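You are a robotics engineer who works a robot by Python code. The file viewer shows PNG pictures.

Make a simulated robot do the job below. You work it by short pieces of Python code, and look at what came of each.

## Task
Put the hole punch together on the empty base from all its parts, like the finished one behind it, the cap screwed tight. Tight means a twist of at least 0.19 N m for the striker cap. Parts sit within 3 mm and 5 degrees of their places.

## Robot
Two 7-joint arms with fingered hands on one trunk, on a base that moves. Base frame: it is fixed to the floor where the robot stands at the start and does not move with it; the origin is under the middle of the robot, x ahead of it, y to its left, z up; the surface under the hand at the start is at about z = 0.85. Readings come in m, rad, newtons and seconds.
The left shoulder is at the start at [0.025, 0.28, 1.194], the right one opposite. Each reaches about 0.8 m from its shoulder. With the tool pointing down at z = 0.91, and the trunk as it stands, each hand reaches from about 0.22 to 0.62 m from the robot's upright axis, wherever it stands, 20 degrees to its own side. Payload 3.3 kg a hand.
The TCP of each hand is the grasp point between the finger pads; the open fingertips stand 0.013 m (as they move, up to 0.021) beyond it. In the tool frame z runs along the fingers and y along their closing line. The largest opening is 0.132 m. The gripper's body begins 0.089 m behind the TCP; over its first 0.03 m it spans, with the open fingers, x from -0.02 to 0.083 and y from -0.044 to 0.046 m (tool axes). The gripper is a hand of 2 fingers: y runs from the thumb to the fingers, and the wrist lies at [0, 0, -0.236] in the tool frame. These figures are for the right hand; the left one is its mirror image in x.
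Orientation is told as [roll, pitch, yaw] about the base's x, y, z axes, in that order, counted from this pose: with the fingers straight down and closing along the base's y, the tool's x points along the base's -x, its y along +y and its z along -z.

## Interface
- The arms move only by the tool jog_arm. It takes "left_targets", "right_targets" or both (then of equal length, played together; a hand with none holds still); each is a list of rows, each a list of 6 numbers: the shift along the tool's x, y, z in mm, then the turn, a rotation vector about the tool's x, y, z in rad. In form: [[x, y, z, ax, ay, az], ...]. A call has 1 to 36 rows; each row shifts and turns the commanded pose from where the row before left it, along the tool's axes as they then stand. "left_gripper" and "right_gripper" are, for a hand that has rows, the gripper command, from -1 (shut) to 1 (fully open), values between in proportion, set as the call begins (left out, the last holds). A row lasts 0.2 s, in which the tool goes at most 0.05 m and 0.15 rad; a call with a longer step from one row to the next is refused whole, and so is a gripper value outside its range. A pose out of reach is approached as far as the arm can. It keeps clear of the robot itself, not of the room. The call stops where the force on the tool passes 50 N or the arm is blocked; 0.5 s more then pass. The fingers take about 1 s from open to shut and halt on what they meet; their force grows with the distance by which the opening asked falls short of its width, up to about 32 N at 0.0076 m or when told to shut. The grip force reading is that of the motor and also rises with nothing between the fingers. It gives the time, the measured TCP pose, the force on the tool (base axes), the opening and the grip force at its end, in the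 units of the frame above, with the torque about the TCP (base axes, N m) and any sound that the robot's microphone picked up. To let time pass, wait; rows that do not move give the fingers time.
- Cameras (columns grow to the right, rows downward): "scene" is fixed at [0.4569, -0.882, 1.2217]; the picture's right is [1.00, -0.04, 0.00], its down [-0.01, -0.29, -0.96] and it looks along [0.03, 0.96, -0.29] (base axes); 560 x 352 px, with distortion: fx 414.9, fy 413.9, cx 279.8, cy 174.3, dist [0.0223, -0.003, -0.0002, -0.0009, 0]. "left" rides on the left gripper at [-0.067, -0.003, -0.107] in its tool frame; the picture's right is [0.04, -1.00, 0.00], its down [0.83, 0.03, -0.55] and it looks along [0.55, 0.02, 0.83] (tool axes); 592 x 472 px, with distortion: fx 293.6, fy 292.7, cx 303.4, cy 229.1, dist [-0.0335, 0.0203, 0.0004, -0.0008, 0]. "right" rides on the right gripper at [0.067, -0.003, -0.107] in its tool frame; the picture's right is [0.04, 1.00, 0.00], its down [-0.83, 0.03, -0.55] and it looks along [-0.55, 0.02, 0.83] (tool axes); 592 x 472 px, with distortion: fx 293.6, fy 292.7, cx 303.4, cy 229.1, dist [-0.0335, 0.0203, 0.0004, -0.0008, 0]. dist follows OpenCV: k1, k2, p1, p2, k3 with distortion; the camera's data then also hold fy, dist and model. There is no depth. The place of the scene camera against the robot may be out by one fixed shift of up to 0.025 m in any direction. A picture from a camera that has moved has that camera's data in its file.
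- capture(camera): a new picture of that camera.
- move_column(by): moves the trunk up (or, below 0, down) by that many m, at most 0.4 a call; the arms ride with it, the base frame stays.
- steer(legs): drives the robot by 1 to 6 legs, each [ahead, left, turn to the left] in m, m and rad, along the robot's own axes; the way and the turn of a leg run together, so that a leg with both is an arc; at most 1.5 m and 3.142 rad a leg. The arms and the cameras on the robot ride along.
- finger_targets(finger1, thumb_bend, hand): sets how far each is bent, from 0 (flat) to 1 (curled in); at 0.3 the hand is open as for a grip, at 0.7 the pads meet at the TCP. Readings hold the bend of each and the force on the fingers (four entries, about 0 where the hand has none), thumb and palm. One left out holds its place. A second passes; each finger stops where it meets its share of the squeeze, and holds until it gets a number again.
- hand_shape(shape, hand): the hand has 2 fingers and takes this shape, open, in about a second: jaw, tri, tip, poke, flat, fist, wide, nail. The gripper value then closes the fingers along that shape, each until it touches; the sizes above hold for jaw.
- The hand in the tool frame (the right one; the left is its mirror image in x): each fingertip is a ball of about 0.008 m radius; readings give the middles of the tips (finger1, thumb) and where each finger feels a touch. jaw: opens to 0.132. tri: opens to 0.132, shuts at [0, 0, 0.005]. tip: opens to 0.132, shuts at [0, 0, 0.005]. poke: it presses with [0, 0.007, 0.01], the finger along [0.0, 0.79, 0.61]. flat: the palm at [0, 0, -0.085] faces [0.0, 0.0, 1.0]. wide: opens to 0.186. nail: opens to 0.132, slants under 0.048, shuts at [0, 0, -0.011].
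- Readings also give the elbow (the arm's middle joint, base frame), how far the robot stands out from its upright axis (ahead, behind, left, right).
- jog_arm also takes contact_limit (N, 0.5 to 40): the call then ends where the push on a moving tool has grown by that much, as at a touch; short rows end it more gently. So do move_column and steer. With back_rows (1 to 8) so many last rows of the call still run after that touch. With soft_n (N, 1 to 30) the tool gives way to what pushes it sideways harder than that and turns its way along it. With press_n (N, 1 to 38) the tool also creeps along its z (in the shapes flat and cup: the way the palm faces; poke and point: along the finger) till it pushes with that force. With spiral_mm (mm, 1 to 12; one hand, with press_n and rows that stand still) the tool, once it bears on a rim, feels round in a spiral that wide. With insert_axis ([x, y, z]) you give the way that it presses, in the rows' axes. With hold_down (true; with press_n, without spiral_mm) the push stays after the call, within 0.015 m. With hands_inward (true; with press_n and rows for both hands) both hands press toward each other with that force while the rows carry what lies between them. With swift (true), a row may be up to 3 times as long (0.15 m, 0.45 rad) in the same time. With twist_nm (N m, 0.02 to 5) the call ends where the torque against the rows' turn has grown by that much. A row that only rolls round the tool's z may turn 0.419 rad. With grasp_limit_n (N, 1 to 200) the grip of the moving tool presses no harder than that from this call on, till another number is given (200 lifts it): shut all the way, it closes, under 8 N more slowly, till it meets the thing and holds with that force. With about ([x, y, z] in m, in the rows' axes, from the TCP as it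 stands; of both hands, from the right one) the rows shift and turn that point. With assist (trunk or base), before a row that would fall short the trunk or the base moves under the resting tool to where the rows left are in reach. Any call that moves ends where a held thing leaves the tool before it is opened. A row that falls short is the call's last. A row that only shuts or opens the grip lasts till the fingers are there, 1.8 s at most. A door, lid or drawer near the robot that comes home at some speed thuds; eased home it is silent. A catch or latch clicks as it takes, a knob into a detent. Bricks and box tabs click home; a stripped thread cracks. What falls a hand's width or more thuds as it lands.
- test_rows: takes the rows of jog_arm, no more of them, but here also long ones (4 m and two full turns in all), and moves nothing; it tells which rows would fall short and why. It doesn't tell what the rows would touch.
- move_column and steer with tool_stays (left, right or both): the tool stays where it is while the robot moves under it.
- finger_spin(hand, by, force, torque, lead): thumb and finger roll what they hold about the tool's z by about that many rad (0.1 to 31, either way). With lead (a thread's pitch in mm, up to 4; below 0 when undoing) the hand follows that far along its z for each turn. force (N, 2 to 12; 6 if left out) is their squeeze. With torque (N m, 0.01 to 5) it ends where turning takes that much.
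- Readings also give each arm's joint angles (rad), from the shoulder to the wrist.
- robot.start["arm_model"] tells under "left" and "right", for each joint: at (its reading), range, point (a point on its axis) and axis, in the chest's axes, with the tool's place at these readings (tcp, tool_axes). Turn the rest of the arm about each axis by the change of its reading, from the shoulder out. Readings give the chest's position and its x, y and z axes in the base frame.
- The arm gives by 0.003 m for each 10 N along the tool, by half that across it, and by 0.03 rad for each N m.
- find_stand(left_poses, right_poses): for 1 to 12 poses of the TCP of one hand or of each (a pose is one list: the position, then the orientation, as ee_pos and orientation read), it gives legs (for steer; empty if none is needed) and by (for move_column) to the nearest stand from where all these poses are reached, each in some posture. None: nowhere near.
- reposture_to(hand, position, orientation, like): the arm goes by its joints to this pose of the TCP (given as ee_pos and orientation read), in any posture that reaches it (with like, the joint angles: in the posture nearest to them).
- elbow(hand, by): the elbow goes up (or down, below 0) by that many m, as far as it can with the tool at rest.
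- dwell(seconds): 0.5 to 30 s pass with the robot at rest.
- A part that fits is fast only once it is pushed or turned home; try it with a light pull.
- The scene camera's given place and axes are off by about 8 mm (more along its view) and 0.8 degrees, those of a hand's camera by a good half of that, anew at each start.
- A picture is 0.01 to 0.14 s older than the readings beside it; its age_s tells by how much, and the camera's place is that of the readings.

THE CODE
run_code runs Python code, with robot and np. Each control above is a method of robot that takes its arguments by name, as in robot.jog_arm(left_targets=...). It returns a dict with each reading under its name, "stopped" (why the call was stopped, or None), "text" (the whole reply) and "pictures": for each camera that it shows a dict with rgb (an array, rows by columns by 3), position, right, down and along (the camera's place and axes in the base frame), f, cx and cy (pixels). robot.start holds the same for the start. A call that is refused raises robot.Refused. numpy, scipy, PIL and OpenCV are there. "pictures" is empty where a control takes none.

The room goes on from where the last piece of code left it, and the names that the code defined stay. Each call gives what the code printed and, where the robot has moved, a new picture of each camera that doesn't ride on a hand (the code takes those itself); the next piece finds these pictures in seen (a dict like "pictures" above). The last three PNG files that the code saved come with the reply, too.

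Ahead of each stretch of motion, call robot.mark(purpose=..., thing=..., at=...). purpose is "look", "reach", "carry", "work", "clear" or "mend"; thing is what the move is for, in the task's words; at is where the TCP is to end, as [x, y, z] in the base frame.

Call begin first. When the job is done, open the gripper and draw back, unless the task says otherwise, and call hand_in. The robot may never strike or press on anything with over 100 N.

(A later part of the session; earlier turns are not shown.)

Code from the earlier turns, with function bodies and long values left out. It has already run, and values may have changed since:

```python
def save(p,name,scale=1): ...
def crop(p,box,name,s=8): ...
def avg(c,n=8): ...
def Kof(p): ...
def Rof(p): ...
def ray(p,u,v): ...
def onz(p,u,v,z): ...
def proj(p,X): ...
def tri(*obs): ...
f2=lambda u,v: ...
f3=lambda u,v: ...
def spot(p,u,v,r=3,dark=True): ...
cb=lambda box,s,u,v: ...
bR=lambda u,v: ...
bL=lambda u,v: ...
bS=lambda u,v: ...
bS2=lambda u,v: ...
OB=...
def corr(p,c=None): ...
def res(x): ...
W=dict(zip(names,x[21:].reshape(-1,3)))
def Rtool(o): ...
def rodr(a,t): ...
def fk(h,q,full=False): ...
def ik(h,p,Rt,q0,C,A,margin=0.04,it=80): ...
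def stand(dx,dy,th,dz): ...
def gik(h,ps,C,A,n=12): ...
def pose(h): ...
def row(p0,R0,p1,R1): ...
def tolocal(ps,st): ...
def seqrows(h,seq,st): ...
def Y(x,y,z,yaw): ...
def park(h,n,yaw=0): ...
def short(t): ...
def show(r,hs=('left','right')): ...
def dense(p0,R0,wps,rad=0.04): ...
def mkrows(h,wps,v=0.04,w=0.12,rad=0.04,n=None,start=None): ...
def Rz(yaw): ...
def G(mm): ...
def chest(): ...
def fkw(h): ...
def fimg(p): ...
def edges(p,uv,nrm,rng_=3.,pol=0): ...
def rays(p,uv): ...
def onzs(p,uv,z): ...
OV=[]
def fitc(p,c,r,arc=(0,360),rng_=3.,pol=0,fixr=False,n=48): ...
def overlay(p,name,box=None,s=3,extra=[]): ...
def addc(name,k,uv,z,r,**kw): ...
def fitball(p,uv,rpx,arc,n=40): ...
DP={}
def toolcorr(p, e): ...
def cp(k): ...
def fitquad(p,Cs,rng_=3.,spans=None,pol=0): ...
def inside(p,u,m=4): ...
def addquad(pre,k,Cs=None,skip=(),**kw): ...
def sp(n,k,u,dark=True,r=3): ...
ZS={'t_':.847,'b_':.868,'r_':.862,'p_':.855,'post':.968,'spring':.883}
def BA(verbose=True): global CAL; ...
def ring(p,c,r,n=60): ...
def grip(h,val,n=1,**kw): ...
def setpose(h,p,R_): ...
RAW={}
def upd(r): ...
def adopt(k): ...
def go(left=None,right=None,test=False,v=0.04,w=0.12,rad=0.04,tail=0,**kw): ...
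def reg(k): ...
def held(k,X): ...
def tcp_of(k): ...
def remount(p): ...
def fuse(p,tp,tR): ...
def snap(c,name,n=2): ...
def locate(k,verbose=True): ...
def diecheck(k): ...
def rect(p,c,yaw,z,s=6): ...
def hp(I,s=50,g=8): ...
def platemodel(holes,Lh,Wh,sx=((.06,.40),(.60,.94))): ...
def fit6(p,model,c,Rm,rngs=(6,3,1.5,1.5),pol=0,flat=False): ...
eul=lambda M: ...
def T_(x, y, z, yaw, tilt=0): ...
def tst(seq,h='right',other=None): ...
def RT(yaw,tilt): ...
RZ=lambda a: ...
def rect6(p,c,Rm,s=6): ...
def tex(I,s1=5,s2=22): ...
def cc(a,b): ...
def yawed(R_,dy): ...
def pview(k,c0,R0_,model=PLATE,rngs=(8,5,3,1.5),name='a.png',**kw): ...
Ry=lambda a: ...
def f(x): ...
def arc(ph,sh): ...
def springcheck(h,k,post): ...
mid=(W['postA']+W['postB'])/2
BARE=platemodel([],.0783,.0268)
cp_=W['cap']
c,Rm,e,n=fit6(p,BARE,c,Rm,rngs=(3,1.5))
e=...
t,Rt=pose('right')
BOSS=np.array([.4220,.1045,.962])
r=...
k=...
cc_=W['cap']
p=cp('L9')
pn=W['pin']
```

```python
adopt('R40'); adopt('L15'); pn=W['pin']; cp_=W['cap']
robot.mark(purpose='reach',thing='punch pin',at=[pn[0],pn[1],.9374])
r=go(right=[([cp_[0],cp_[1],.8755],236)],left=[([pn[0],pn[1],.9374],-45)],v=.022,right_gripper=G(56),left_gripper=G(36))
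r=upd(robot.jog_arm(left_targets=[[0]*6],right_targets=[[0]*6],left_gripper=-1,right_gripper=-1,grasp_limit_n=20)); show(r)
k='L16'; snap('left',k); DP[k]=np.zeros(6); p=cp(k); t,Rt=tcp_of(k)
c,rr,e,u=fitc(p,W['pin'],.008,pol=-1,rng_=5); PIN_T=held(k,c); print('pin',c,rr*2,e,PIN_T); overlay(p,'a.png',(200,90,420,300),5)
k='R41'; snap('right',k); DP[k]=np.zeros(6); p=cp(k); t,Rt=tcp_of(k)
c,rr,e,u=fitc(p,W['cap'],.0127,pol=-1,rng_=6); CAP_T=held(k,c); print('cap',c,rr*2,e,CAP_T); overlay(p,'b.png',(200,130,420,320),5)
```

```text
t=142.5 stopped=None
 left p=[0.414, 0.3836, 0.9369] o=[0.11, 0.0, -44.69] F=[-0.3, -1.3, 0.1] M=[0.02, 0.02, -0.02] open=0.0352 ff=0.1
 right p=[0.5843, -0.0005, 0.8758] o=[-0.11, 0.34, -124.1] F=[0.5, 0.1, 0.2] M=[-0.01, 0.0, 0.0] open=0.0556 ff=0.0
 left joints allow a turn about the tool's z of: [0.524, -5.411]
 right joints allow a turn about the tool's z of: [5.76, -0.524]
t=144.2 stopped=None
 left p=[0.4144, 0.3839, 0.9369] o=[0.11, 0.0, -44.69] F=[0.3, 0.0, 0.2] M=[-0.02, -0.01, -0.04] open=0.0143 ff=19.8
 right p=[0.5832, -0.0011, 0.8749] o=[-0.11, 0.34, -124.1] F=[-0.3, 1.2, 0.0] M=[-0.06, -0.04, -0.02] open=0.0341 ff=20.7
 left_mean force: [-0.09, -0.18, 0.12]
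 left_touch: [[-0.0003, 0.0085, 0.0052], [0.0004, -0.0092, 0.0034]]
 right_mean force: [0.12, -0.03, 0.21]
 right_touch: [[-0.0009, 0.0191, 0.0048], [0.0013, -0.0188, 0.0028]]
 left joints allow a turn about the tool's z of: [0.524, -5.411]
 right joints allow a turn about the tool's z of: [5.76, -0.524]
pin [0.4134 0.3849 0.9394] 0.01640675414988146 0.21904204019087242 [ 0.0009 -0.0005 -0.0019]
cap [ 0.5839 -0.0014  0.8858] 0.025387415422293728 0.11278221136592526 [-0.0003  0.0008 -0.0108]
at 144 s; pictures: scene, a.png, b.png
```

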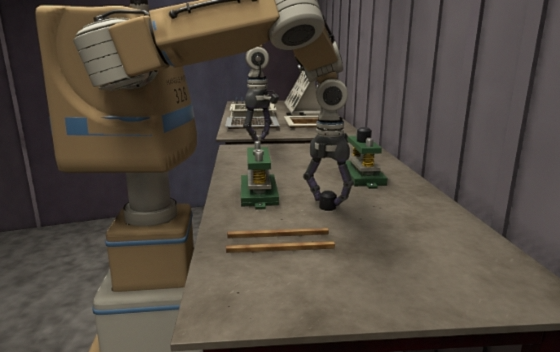

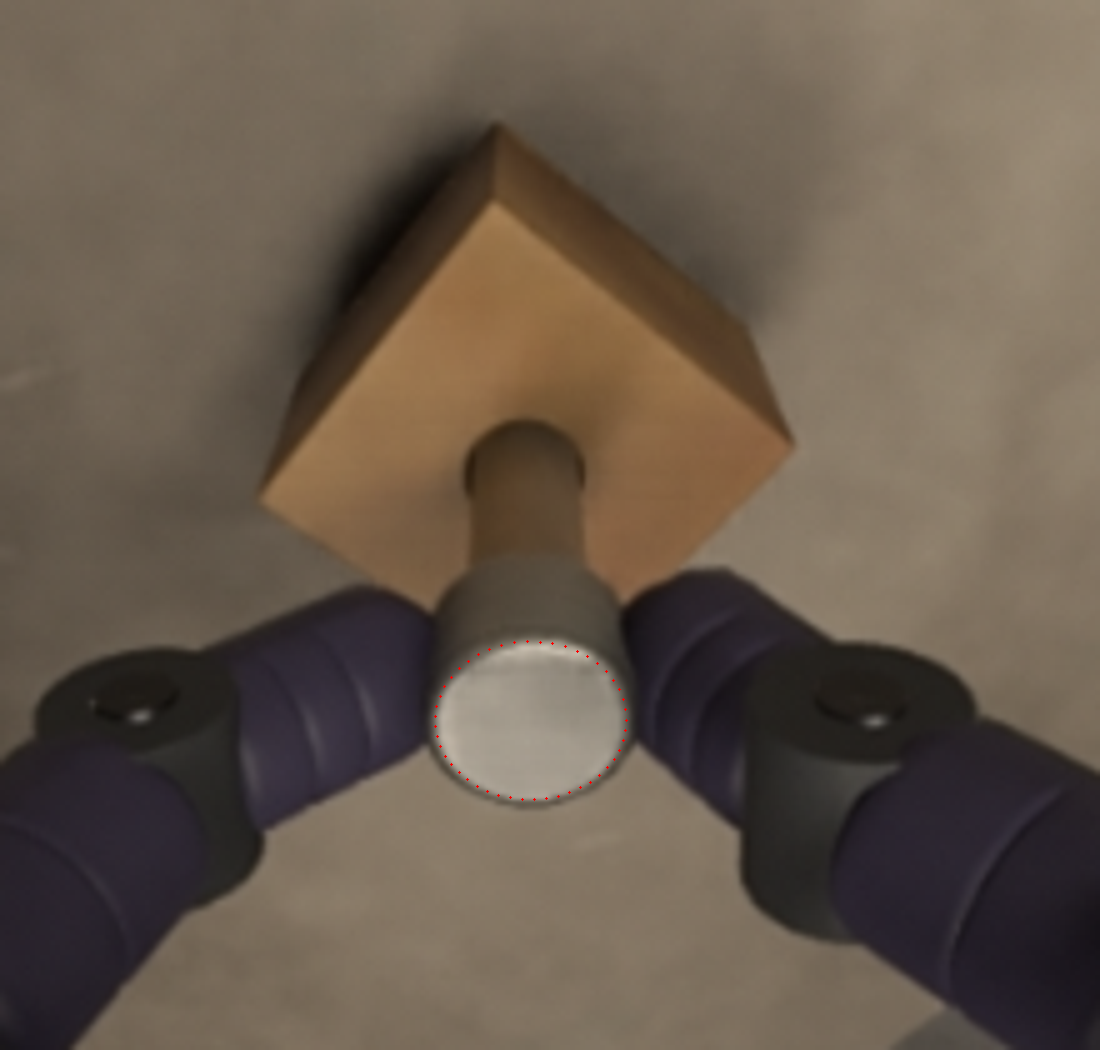

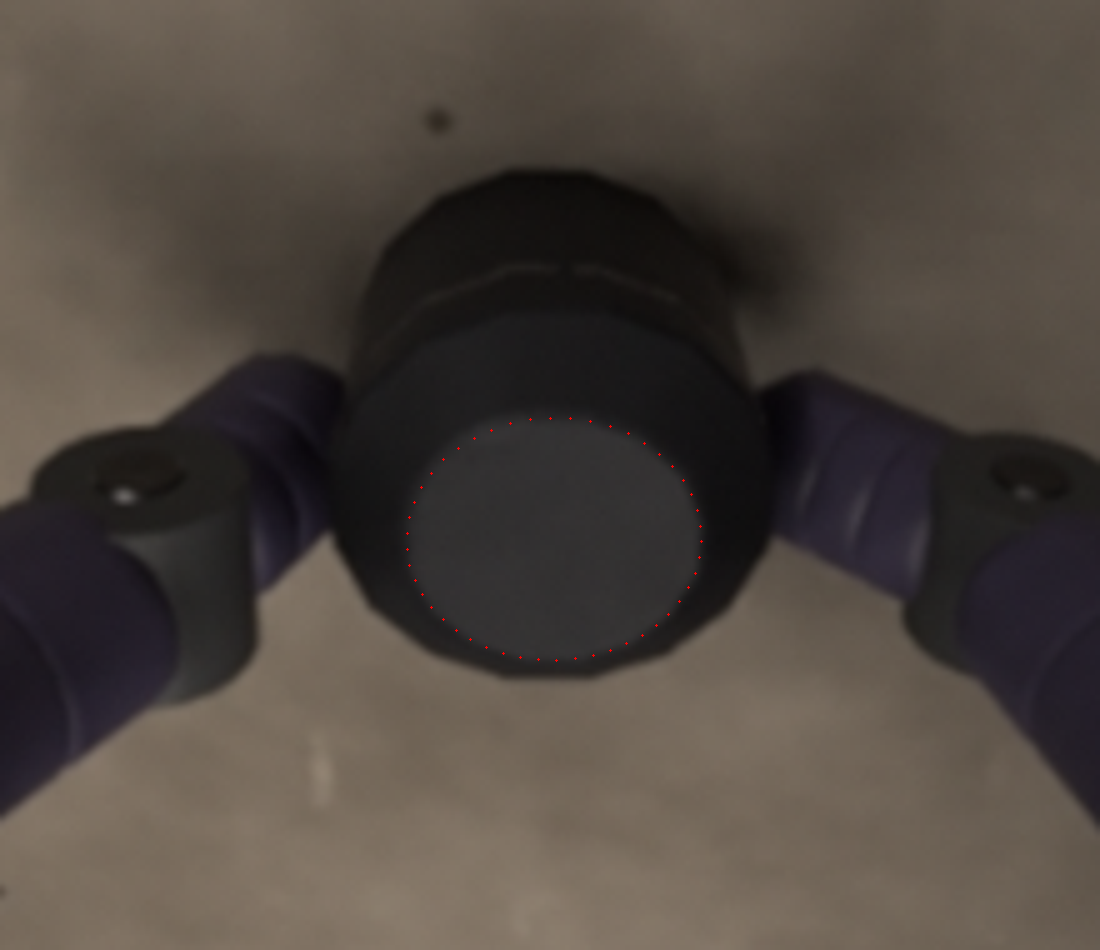

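```python
p=cp('L16'); hb,rr,e,u=fitc(p,[W['pin'][0],W['pin'][1],.8895],.0066,pol=1,arc=(-45-100,-45+100),rng_=4); OV.clear(); print('block hole',hb,rr*2,held('L16',hb))
adopt('L16'); adopt('R41'); t,Rt=pose('left'); tr,_=pose('right'); YL=-20
off=Rz(YL)@PIN_T; hv=np.array([BOSS[0]-off[0],BOSS[1]-off[1],1.056])
robot.mark(purpose='carry',thing='punch pin',at=[hv[0],hv[1],.974])
r=go(left=[([t[0],t[1],1.075],-44),(hv+[0,0,.02],YL),(hv,YL)],right=[([tr[0],tr[1],.95],236),([.555,-.12,1.02],240)],rad={'left':[.07,.015],'right':[.04]},v=.028)
if r:
    save(snap('left','L17'),'a.png',2); crop(snap('scene','S8',6),(235,95,285,165),'b.png',16)
```

```text
block hole [0.4138 0.385  0.8895] 0.014024652610306167 [ 0.0007 -0.0002  0.048 ]
t=148.7 stopped=None
 left p=[0.4204, 0.1045, 1.0554] o=[-0.11, 0.11, -20.17] F=[-0.5, -0.1, -1.3] M=[0.01, -0.03, -0.01] open=0.0142 ff=20.4
 right p=[0.5555, -0.1189, 1.0206] o=[-0.17, -0.06, -119.98] F=[0.7, 0.2, -2.5] M=[0.01, -0.02, 0.0] open=0.0342 ff=20.1
 left_touch: [[-0.0003, 0.0095, 0.0059], [-0.0004, -0.0089, 0.0044]]
 right_touch: [[-0.0008, 0.0205, 0.005], [0.0016, -0.0192, 0.0024]]
 left joints allow a turn about the tool's z of: [1.571, -4.712]
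 right joints allow a turn about the tool's z of: [5.76, -0.175]
at 149 s; pictures: scene, a.png, b.png
```

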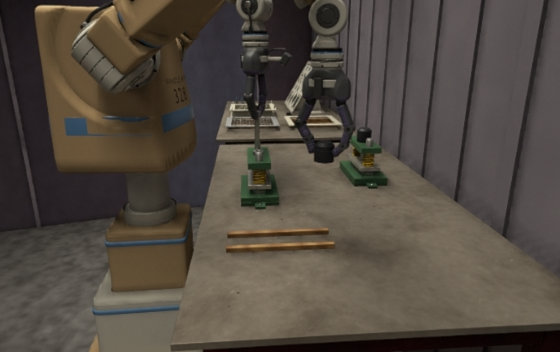

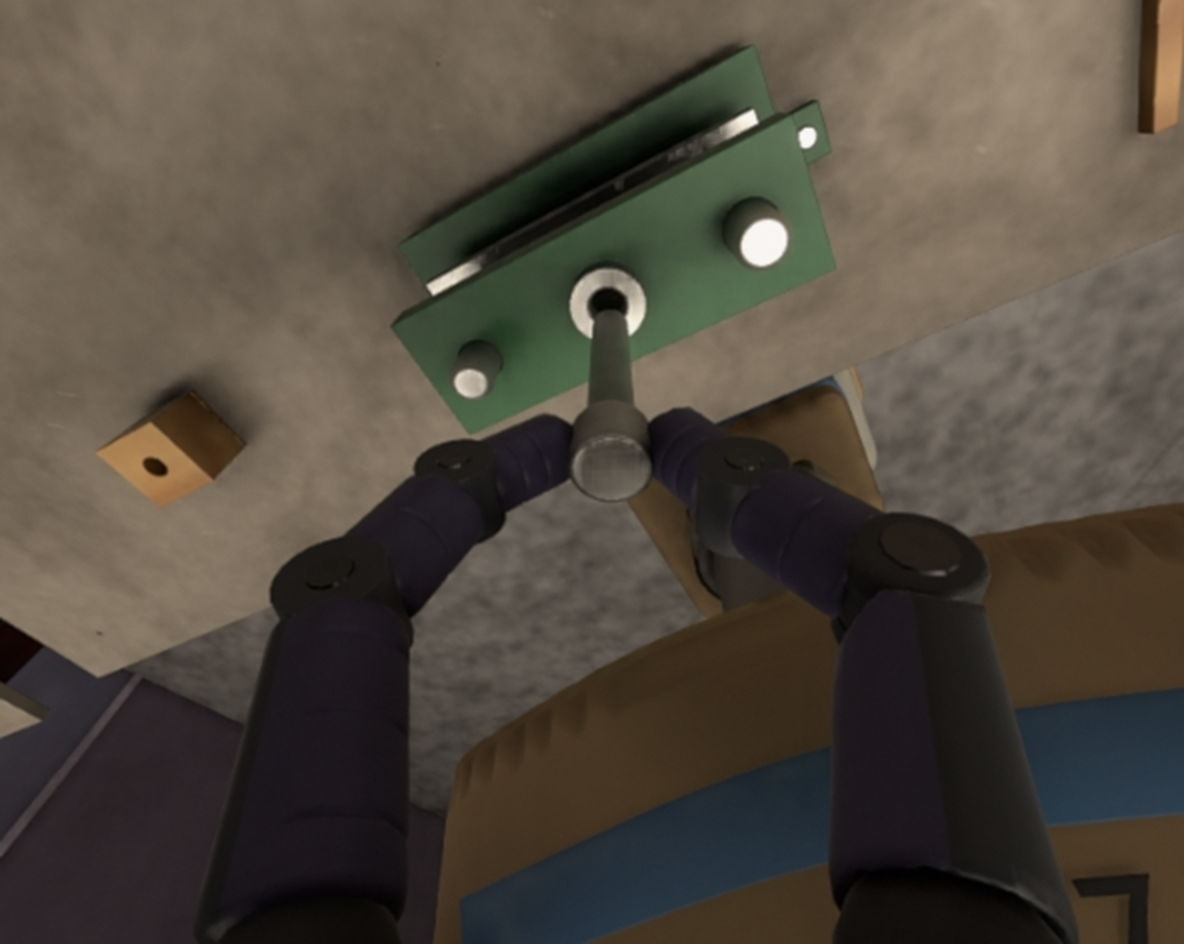

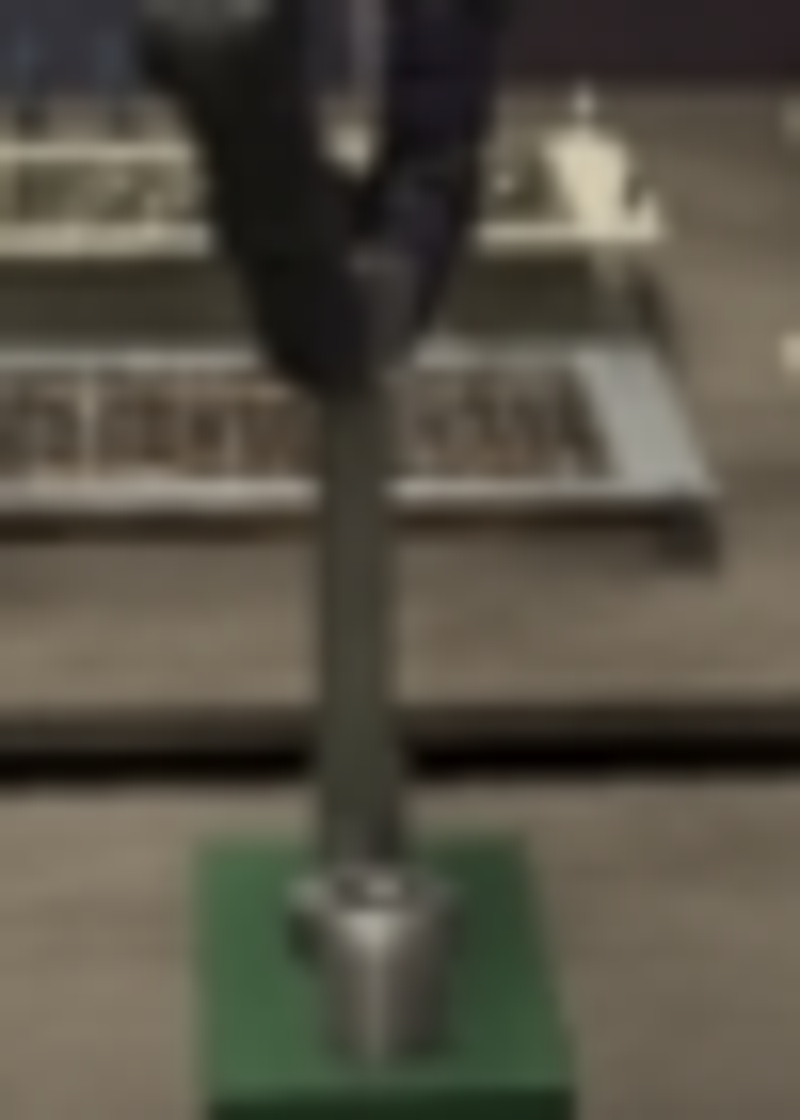

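```python
k='L17'; DP[k]=np.zeros(6)
addc('postA',k,f2(764,242),ZS['post'],.0073,pol=-1); addc('postB',k,f2(470,382),ZS['post'],.0057,pol=-1); addc('screwA',k,f2(807,137),.858,.0042,pol=-1)
OB['b_c2'][k]=f2(753,47); OB['b_c3'][k]=f2(401,247); sp('t_sp9',k,(99,633)); OV.clear(); locate(k); p=cp(k); t,Rt=tcp_of(k)
c,Rm,e,n=fit6(p,platemodel([],.0783,.0268,sx=((.04,.36),(.64,.96))),[.422,.1046,.952],RZ(-86.4),rngs=(1.5,1.5)); print('bar',c,eul(Rm),e); OV.clear()
bo,rr,e,_=fitc(p,BOSS,.0133,pol=-1,arc=(-20-130,-20+130)); bi,ri,e2,_=fitc(p,bo,.007,pol=1,arc=(-20-90,-20+90)); print('boss',bo,rr*2,bi,ri*2)
top,r1,e,_=fitc(p,t+Rt@PIN_T,.0082,pol=-1,arc=(100,220),fixr=True); print('head top',top,t+Rt@PIN_T)
for Lp in (.083,.086,.089):
    tip,r2,e,_=fitc(p,(t+Rt@PIN_T)-[0,0,Lp],.0055,pol=-1,arc=(-20-55,-20+55),fixr=True,rng_=2.5); print(Lp,tip,e)
overlay(p,'a.png',(270,120,345,260),9)
Sp=cp('S8'); h0=t+Rt@PIN_T
ex_=[proj(Sp,h0-[0,0,z]+[s*.0057,0,0])[0] for z in (.02,.04,.06,.075,.086) for s in (-1,1)]+[proj(Sp,BOSS+[s*.0133,0,0])[0] for s in (-1,1)]+[proj(Sp,W['postA']+[s*.0073,0,0])[0] for s in (-1,1)]
overlay(Sp,'b.png',(235,95,285,165),16,extra=ex_)
```

```text
postA L17 [0.4246 0.0498 0.9712] dia 14.4 err 0.09
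postB L17 [0.4178 0.1595 0.9712] dia 11.3 err 0.12
screwA L17 [0.4271 0.0021 0.858 ] dia 8.3 err 0.12
L17 tcp [0.4202 0.105  1.0561] [ -0.1367   0.0949 -20.2421] dp [ 0.0006 -0.0003  0.0002 -0.0002 -0.0008 -0.0002] {'screwA': [-0.3, 0.2], 'b_c2': [0.5, -1.8], 'b_c3': [-1.6, -0.7], 'postA': [-0.1, 0.2], 'postB': [0.1, -0.1], 't_sp9': [0.1, 0.2]}
bar [0.4218 0.1045 0.9508] [ -0.4898  -0.57   -86.3168] 0.05591545254747941
boss [0.4224 0.1041 0.962 ] 0.026411474357839856 [0.4221 0.1043 0.962 ] 0.014265645728845148
head top [0.4192 0.1049 1.058 ] [0.4192 0.1049 1.058 ]
0.083 [0.4203 0.1043 0.975 ] 0.11209388422777972
0.086 [0.4194 0.1047 0.972 ] 0.12104240620709783
0.089 [0.4184 0.105  0.969 ] 0.13676860452711193
at 149 s; pictures: a.png, b.png
```

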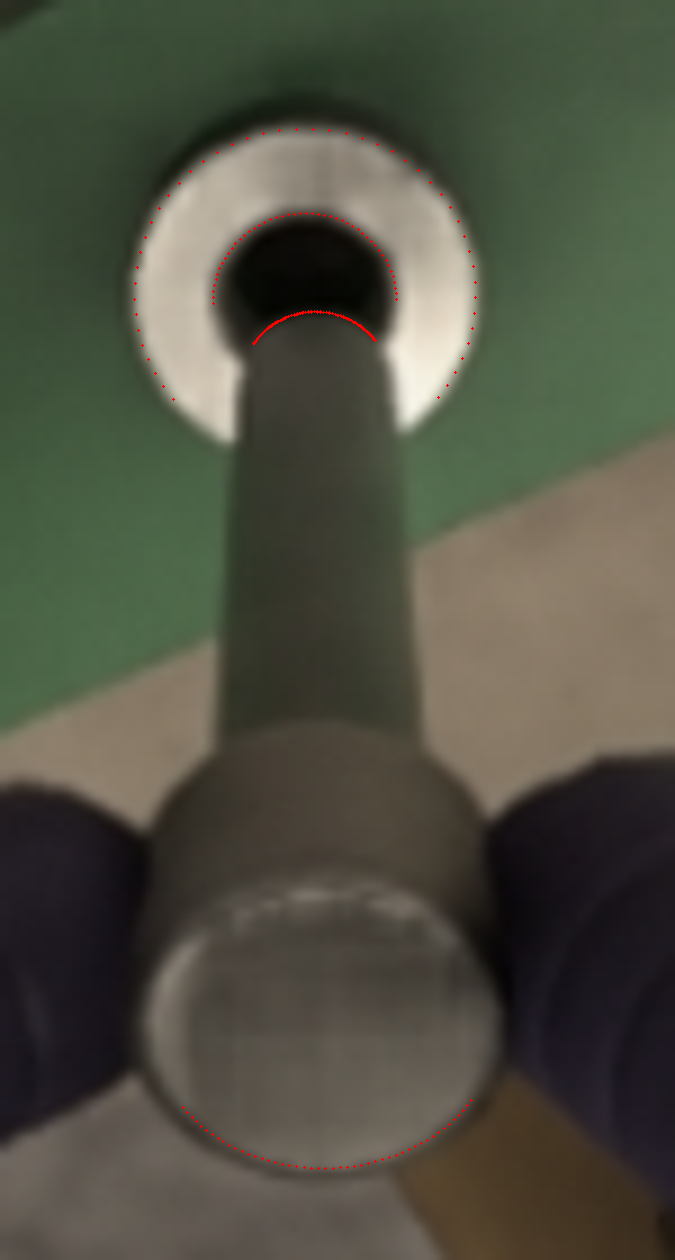

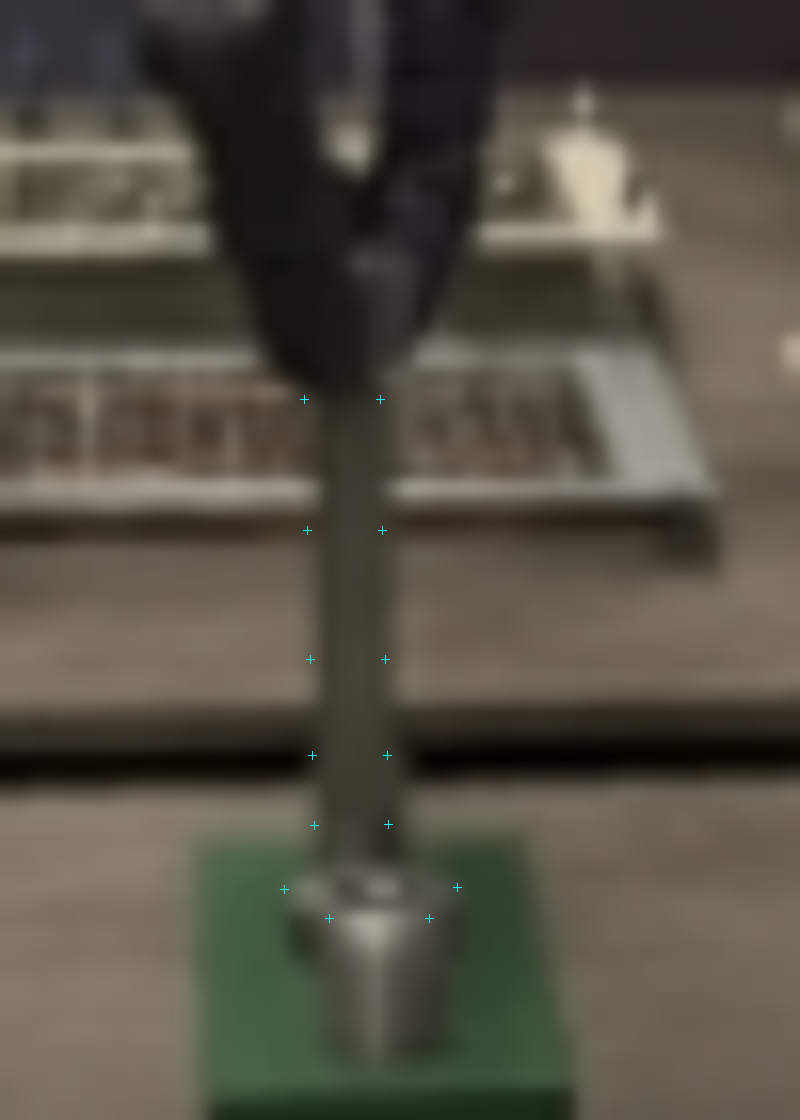

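```python
adopt('L17'); t,Rt=pose('left')
r=go(left=[(t+[.0023,-.0004,-.006],Rt)],v=.004)
def pincheck(k):
    snap('left',k); DP[k]=np.zeros(6)
    addc('postA',k,None,0,.0073,pol=-1,rng_=4); addc('postB',k,None,0,.0057,pol=-1,rng_=4); addc('screwA',k,None,0,.0042,pol=-1,rng_=4); OV.clear(); locate(k); p=cp(k); t,Rt=tcp_of(k)
    bo,rr,e,_=fitc(p,[.422,.1043,.9613],.0133,pol=-1,arc=(-20-120,-20+120)); print('boss',bo,rr*2)
    tip,r2,e,_=fitc(p,(t+Rt@PIN_T)-[0,0,.086],.0055,pol=-1,arc=(-20-55,-20+55),fixr=True,rng_=2); print('head',t+Rt@PIN_T,'tip',tip,e)
    overlay(p,'a.png',(270,120,345,260),9); return bo,tip
bo,tip=pincheck('L18')
```

```text
t=149.5 stopped=None
 left p=[0.4236, 0.103, 1.0499] o=[0.0, 0.23, -20.17] F=[-0.3, -0.5, -2.1] M=[0.01, 0.01, -0.01] open=0.0142 ff=20.1
 left_touch: [[0.0002, 0.0087, 0.0044], [-0.0001, -0.0083, 0.0044]]
 right_touch: [[-0.0012, 0.0201, 0.0051], [0.0014, -0.0189, 0.003]]
 left joints allow a turn about the tool's z of: [1.571, -4.712]
postA L18 [0.4252 0.049  0.9712] dia 14.4 err 0.07
postB L18 [0.4183 0.159  0.9712] dia 11.4 err 0.10
screwA L18 [0.4281 0.0017 0.8595] dia 8.1 err 0.13
L18 tcp [0.4227 0.1043 1.0492] [ -0.0563   0.229  -20.2362] dp [-0.0002  0.0005 -0.0005  0.0002 -0.     -0.0004] {'screwA': [-0.1, 0.0], 'postA': [0.0, 0.1], 'postB': [0.0, -0.2]}
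boss [0.4221 0.1042 0.9613] 0.026436553599988314
head [0.4216 0.1041 1.0511] tip [0.4217 0.1042 0.9651] 0.09368267490396964
at 150 s; pictures: scene, a.png
```

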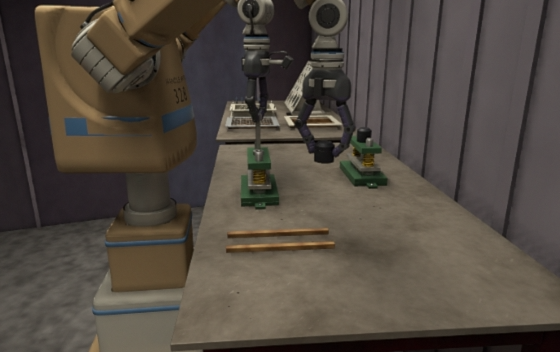

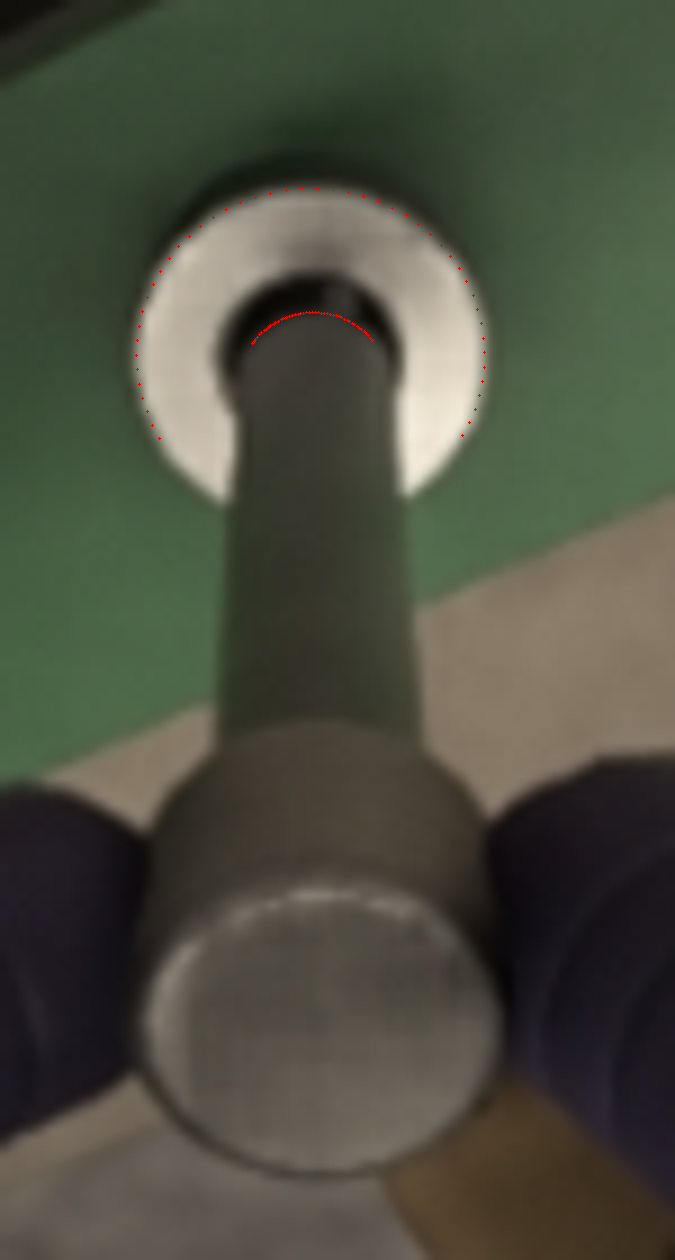

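```python
adopt('L18'); t,Rt=pose('left'); tn=t+[.0002,0,0]
r=go(left=[(tn+[0,0,-.078],Rt)],v=.006,contact_limit=6,soft_n=2)
print(r['left_finger forces'])
save(snap('left','L19'),'a.png',2); crop(snap('scene','S9',4),(220,110,400,215),'b.png',8)
```

```text
t=153.5 stopped=stopped in row 15 (left hand): the force on the tool changed by as much as was asked; the commanded pose now lies on the row's line, as far along as the tool got
 left p=[0.4236, 0.1039, 0.9734] o=[0.0, 0.11, -20.17] F=[0.0, 0.0, 0.0] M=[-0.02, 0.0, -0.02] open=0.013 ff=19.8
 left_touch: [[-0.0002, 0.0098, 0.0035], [0.0, -0.01, 0.0043]]
 right_touch: [[-0.0002, 0.0192, 0.0041], [-0.0001, -0.0191, 0.003]]
 left joints allow a turn about the tool's z of: [1.571, -4.538]
 stopped in row 15 (left hand): the force on the tool changed by as much as was asked; the commanded pose now lies on the row's line, as far along as the tool got
[17.0, 0.0, 0.0, 0.0, 16.9, 0.0]
at 153 s; pictures: scene, a.png, b.png
```

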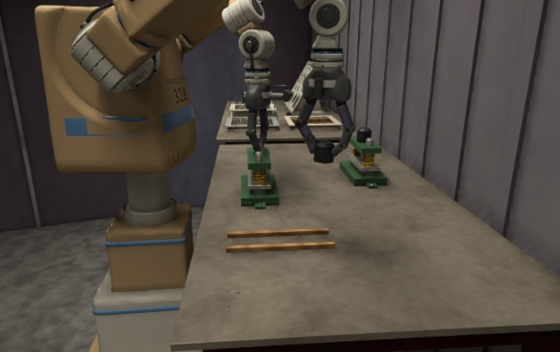

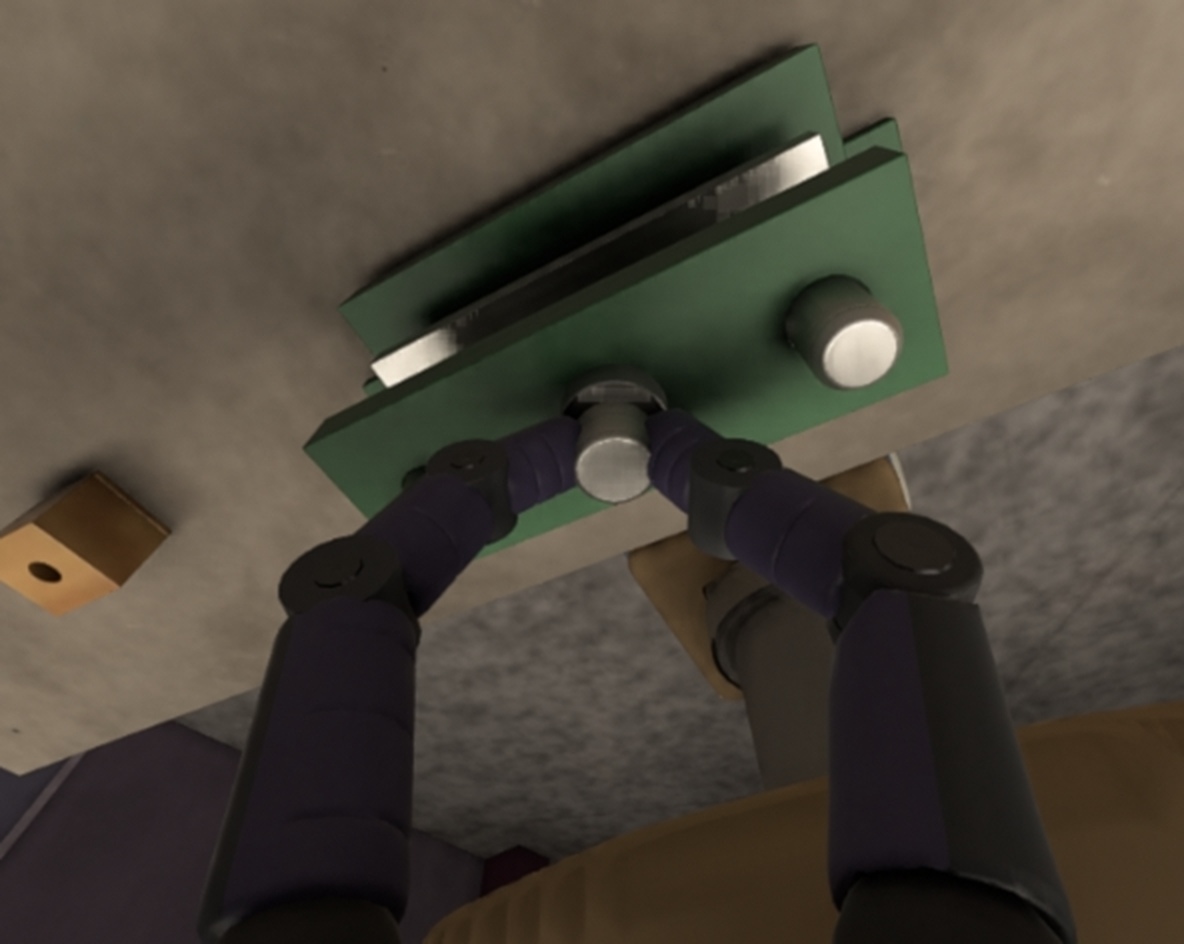

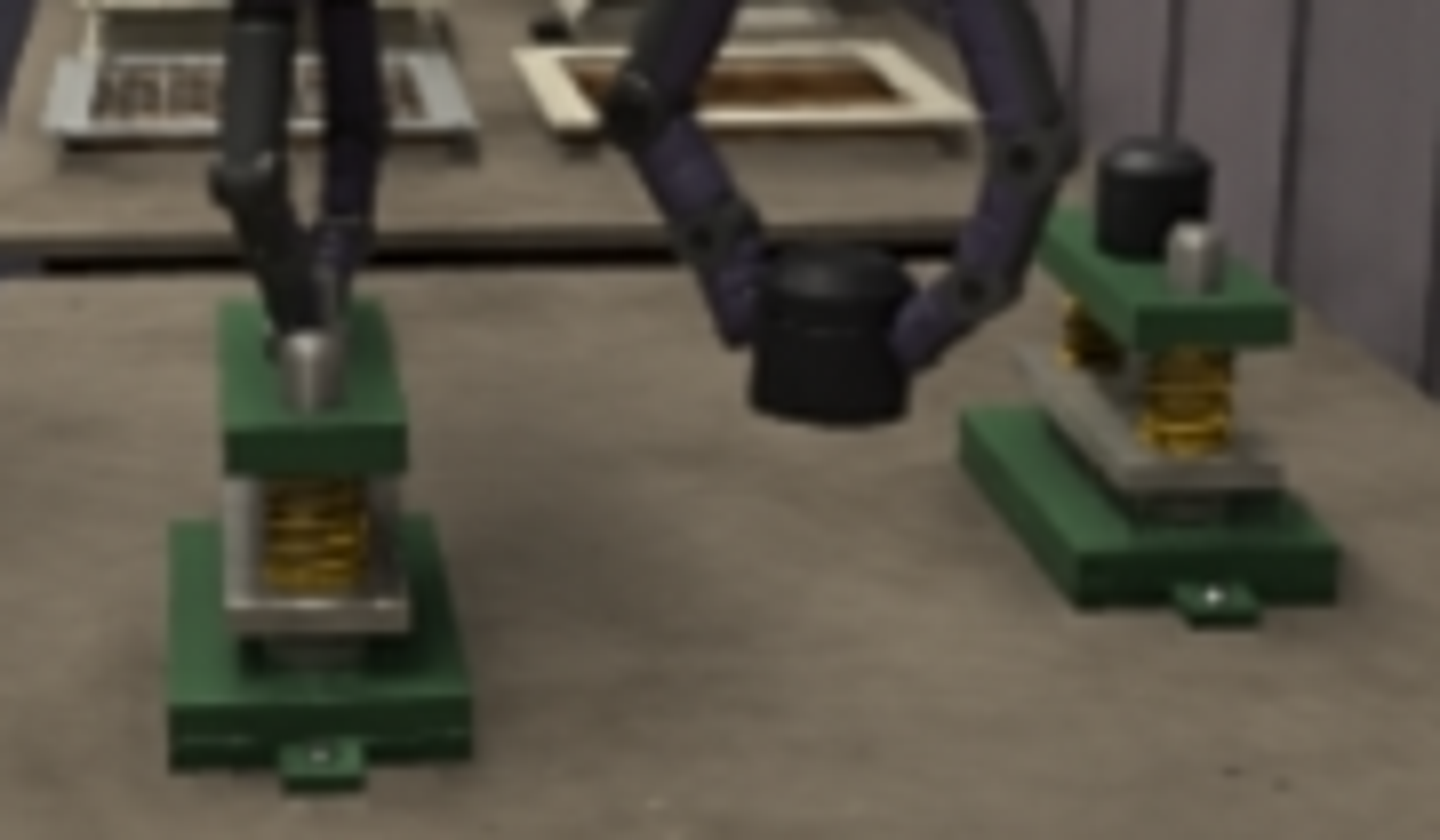

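```python
robot.mark(purpose='clear',thing='punch pin',at=[.44,.31,1.02])
r=grip('left',G(30))
k='L20'; snap('left',k); DP[k]=np.zeros(6); p=cp(k); t,Rt=tcp_of(k)
pa,rr,e,_=fitc(p,W['postA'],.0073,pol=-1,rng_=6); print('postA',pa,rr*2)
for z in (.973,.975,.977):
    c,rr,e,_=fitc(p,[.422,.1043,z],.0082,pol=-1,rng_=5); print('pin head',c-(pa-W['postA'])*[1,1,0],rr*2)
overlay(p,'c.png',(200,100,480,300),4)
adopt('L20'); t,Rt=pose('left')
YR=270; off=Rz(YR)@CAP_T; hv=np.array([.422-off[0],.1043-off[1],1.015])
robot.mark(purpose='carry',thing='striker cap',at=[hv[0],hv[1],.98])
r=go(left=[([t[0],t[1]+.002,1.02],-15),([.435,.24,1.03],45),([.44,.31,1.02],93)],right=[([.52,-.07,1.028],246),(hv+[.012,-.02,.01],268),(hv,YR)],rad={'left':[.015,.04],'right':[.03,.012]},v=.036,w=.135)
if r:
    save(snap('right','R42'),'a.png',2); save(snap('left','L21'),'b.png',2)
```

```text
t=154.4 stopped=None
 left p=[0.4235, 0.1041, 0.9736] o=[0.0, 0.11, -20.17] F=[0.2, 0.8, 0.1] M=[-0.05, 0.04, 0.0] open=0.0322 ff=0.1
 left_mean force: [0.04, -0.35, 0.07]
 right_mean force: [0.02, -0.02, -2.23]
 right_touch: [[-0.0002, 0.0181, 0.0048], [-0.0002, -0.0182, 0.0029]]
 left joints allow a turn about the tool's z of: [1.571, -4.538]
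 tips [[-0.0001, 0.0226, 0.0052], [-0.0001, -0.0244, 0.0039]] [0.1, 0.0, 0.0, 0.0, 0.1, 0.0]
postA [0.4257 0.0494 0.9712] 0.01430708293427305
pin head [0.421  0.1041 0.973 ] 0.01653594936659924
pin head [0.4222 0.1036 0.975 ] 0.016227220826940312
pin head [0.4235 0.1031 0.977 ] 0.015919518157503167
t=159.2 stopped=None
 left p=[0.4398, 0.3082, 1.0215] o=[0.0, -0.23, 92.76] F=[-0.2, -0.2, -0.5] M=[-0.01, 0.01, 0.01] open=0.03 ff=0.0
 right p=[0.4223, 0.1083, 1.0164] o=[-0.57, 0.34, -89.9] F=[-0.1, 0.5, -1.1] M=[0.0, -0.01, 0.03] open=0.0307 ff=19.7
 right_touch: [[0.0002, 0.0202, 0.004], [0.0003, -0.0189, 0.0026]]
 left joints allow a turn about the tool's z of: [3.142, -2.967]
 right joints allow a turn about the tool's z of: [5.585, -0.524]
at 159 s; pictures: scene, c.png, a.png, b.png
```

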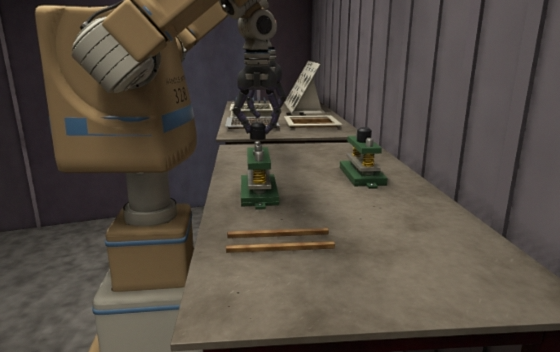

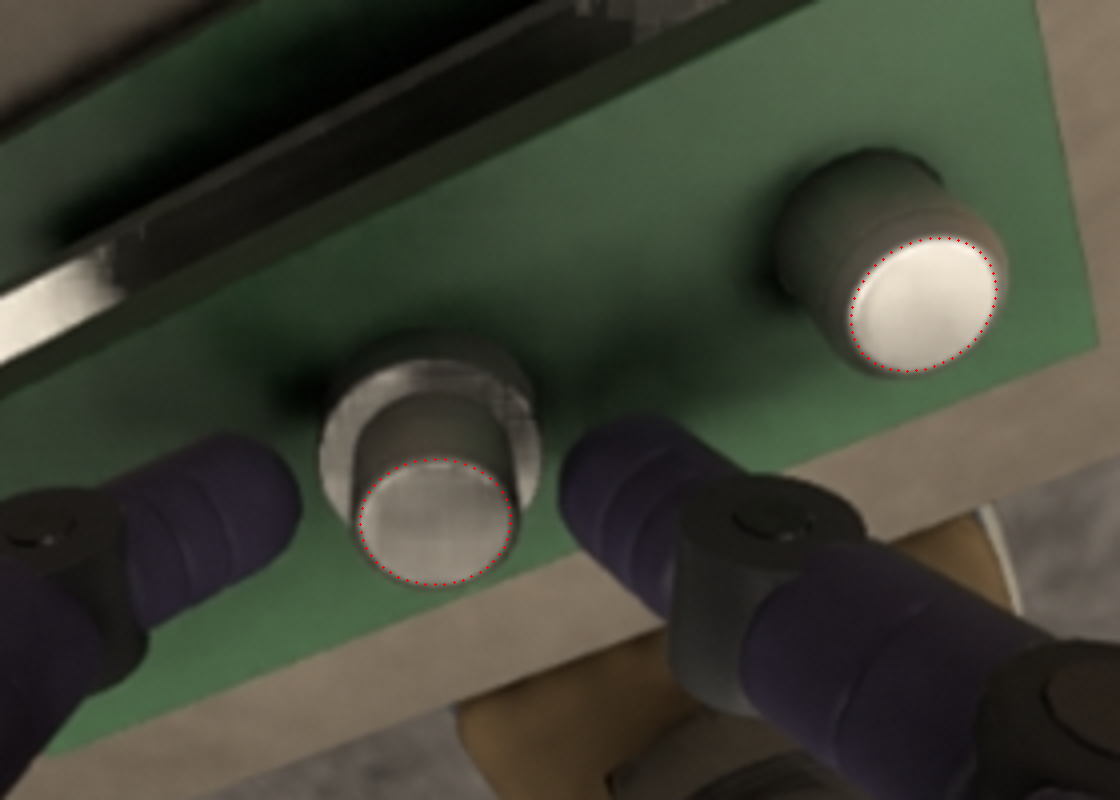

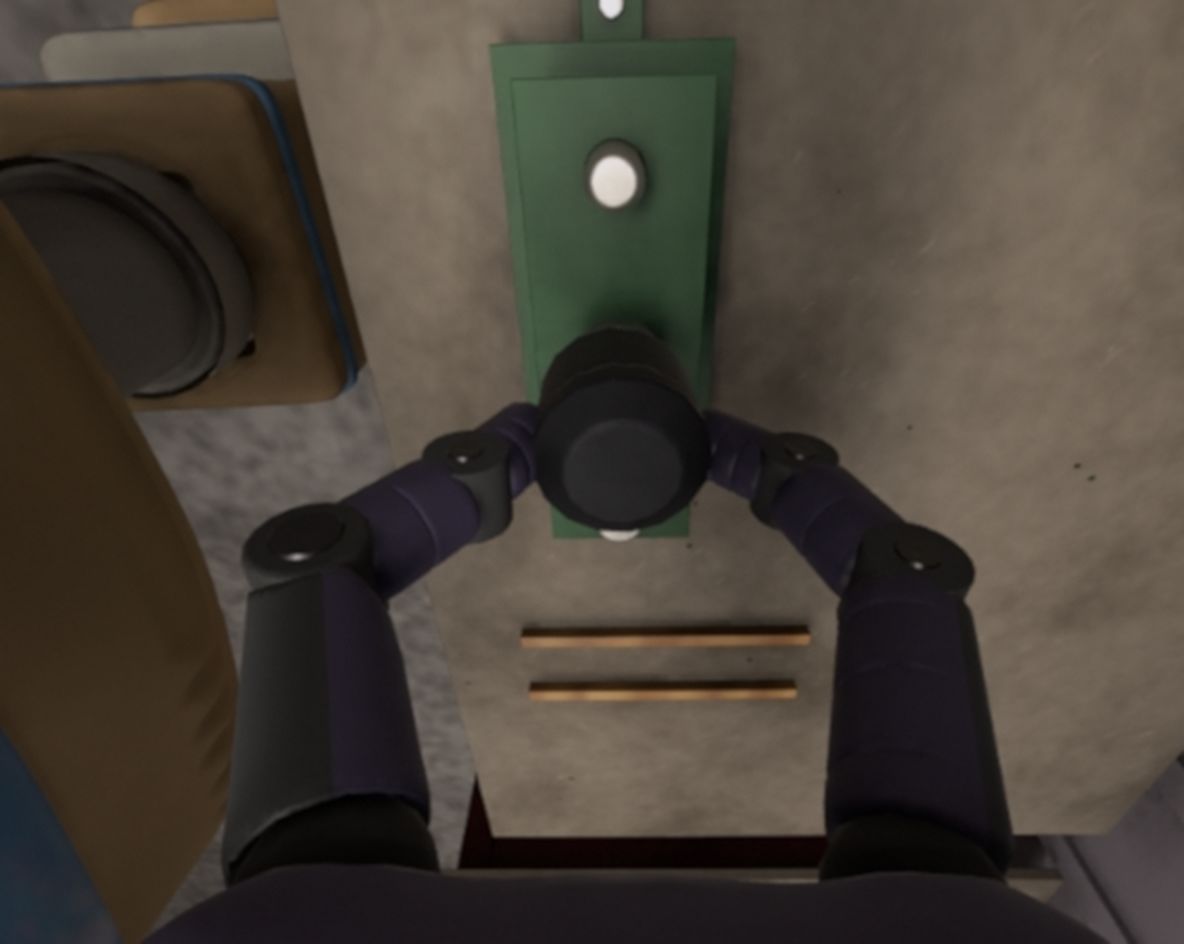

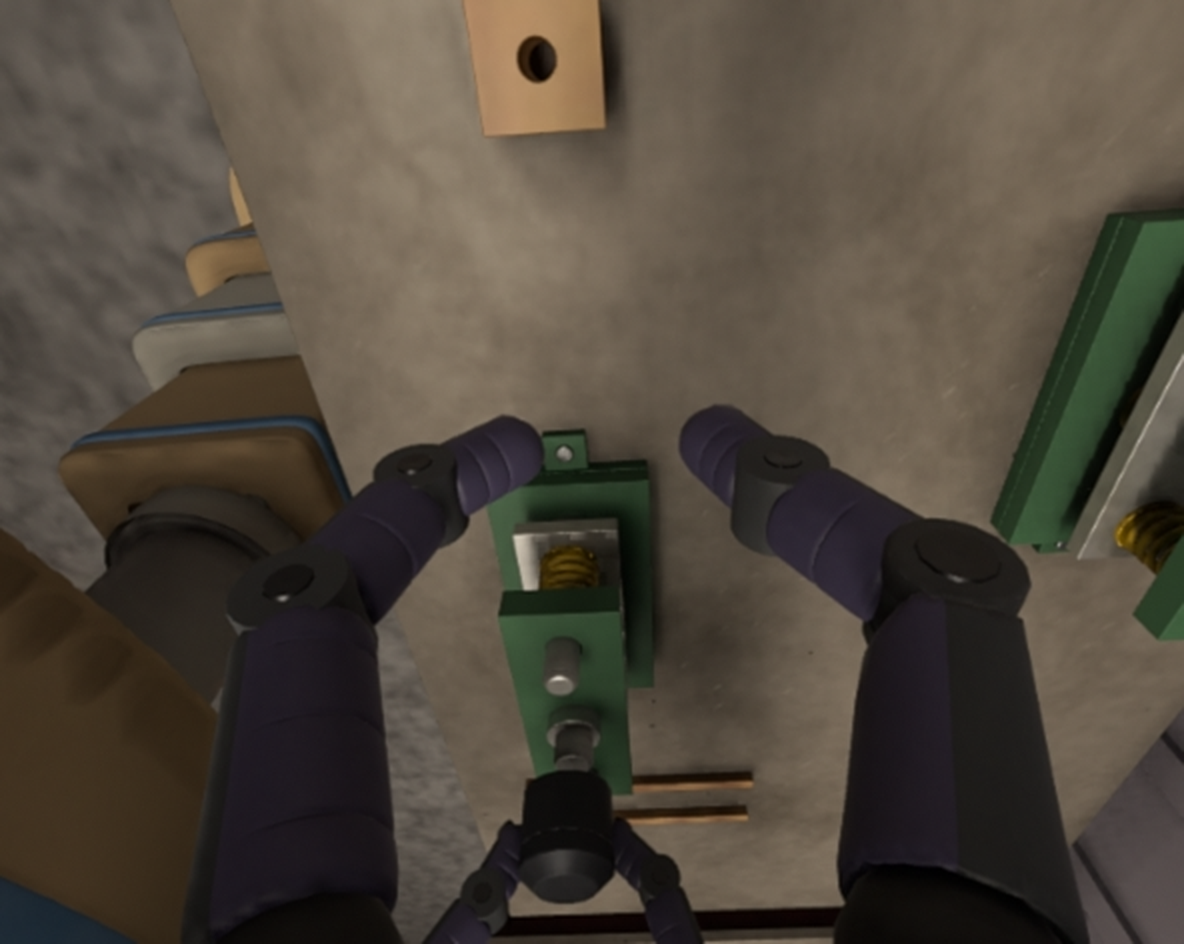

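```python
k='R42'; DP[k]=np.zeros(6)
addc('postB',k,f2(613,181),ZS['post'],.0057,pol=-1); OB['b_c4'][k]=f2(490.5,44.5); OB['b_c3'][k]=f2(736.5,38)
sp('t_sp10',k,(1092,478)); sp('t_sp11',k,(1077,466)); sp('t_sp2',k,(690,546)); sp('t_sp6',k,(750,659)); addc('screwB',k,f2(611,4),.858,.0042,pol=-1,arc=(170,370),fixr=True)
OV.clear(); locate(k)
k='L21'; DP[k]=np.zeros(6)
addc('postB',k,f2(561,685),ZS['post'],.0057,pol=-1); addc('screwB',k,f2(564,453),.858,.0042,pol=-1); OB['b_c3'][k]=f2(649,480); OB['b_c2'][k]=f2(654,686); sp('t_sp1',k,(653,701)); sp('t_sp2',k,(654,726))
OV.clear(); locate(k)
def gam(p,box,name,s,g=.55):
    q=dict(p); q['rgb']=(255*(p['rgb']/255.)**g).astype(np.uint8); overlay(q,name,box,s)
gam(cp('R42'),(240,150,380,280),'a.png',8); gam(cp('L21'),(235,310,335,460),'b.png',8); snap('scene','S10',6); gam(cp('S10'),(235,105,285,175),'c.png',16,.7)
print(RAW['right_fingertips'],RAW['right_finger forces'],RAW['right_bend'])
```

```text
postB R42 [0.4187 0.1592 0.9712] dia 11.4 err 0.09
screwB R42 [0.4156 0.2063 0.858 ] dia 8.4 err 0.06
R42 tcp [0.4215 0.1081 1.017 ] [ -0.4759   0.3625 -89.8885] dp [-0.0004  0.0001  0.0008  0.0001 -0.0001  0.0001] {'t_sp2': [0.1, -0.1], 'b_c3': [-0.7, 0.2], 'b_c4': [-0.5, 0.1], 'postB': [0.1, -0.0], 't_sp6': [0.0, -0.1], 'screwB': [0.6, -0.4], 't_sp10': [0.0, 0.2], 't_sp11': [0.0, 0.1]}
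postB L21 [0.4192 0.1582 0.9712] dia 12.6 err 0.28
screwB L21 [0.416  0.2055 0.858 ] dia 7.0 err 0.17
L21 tcp [0.4388 0.3083 1.0219] [-0.0328 -0.1134 92.8271] dp [-0.0008 -0.0002 -0.0006 -0.0008  0.     -0.0004] {'t_sp1': [-0.0, -0.0], 't_sp2': [0.0, 0.1], 'b_c2': [-0.1, 0.3], 'b_c3': [-0.3, -0.1], 'postB': [-0.0, -0.4], 'screwB': [0.2, 0.2]}
[[-0.0002, 0.0226, 0.0033], [-0.0001, -0.0208, 0.0047]] [17.0, 0.0, 0.0, 0.0, 17.1, 0.0] [0.62, 0.61]
at 159 s; pictures: a.png, b.png, c.png
```

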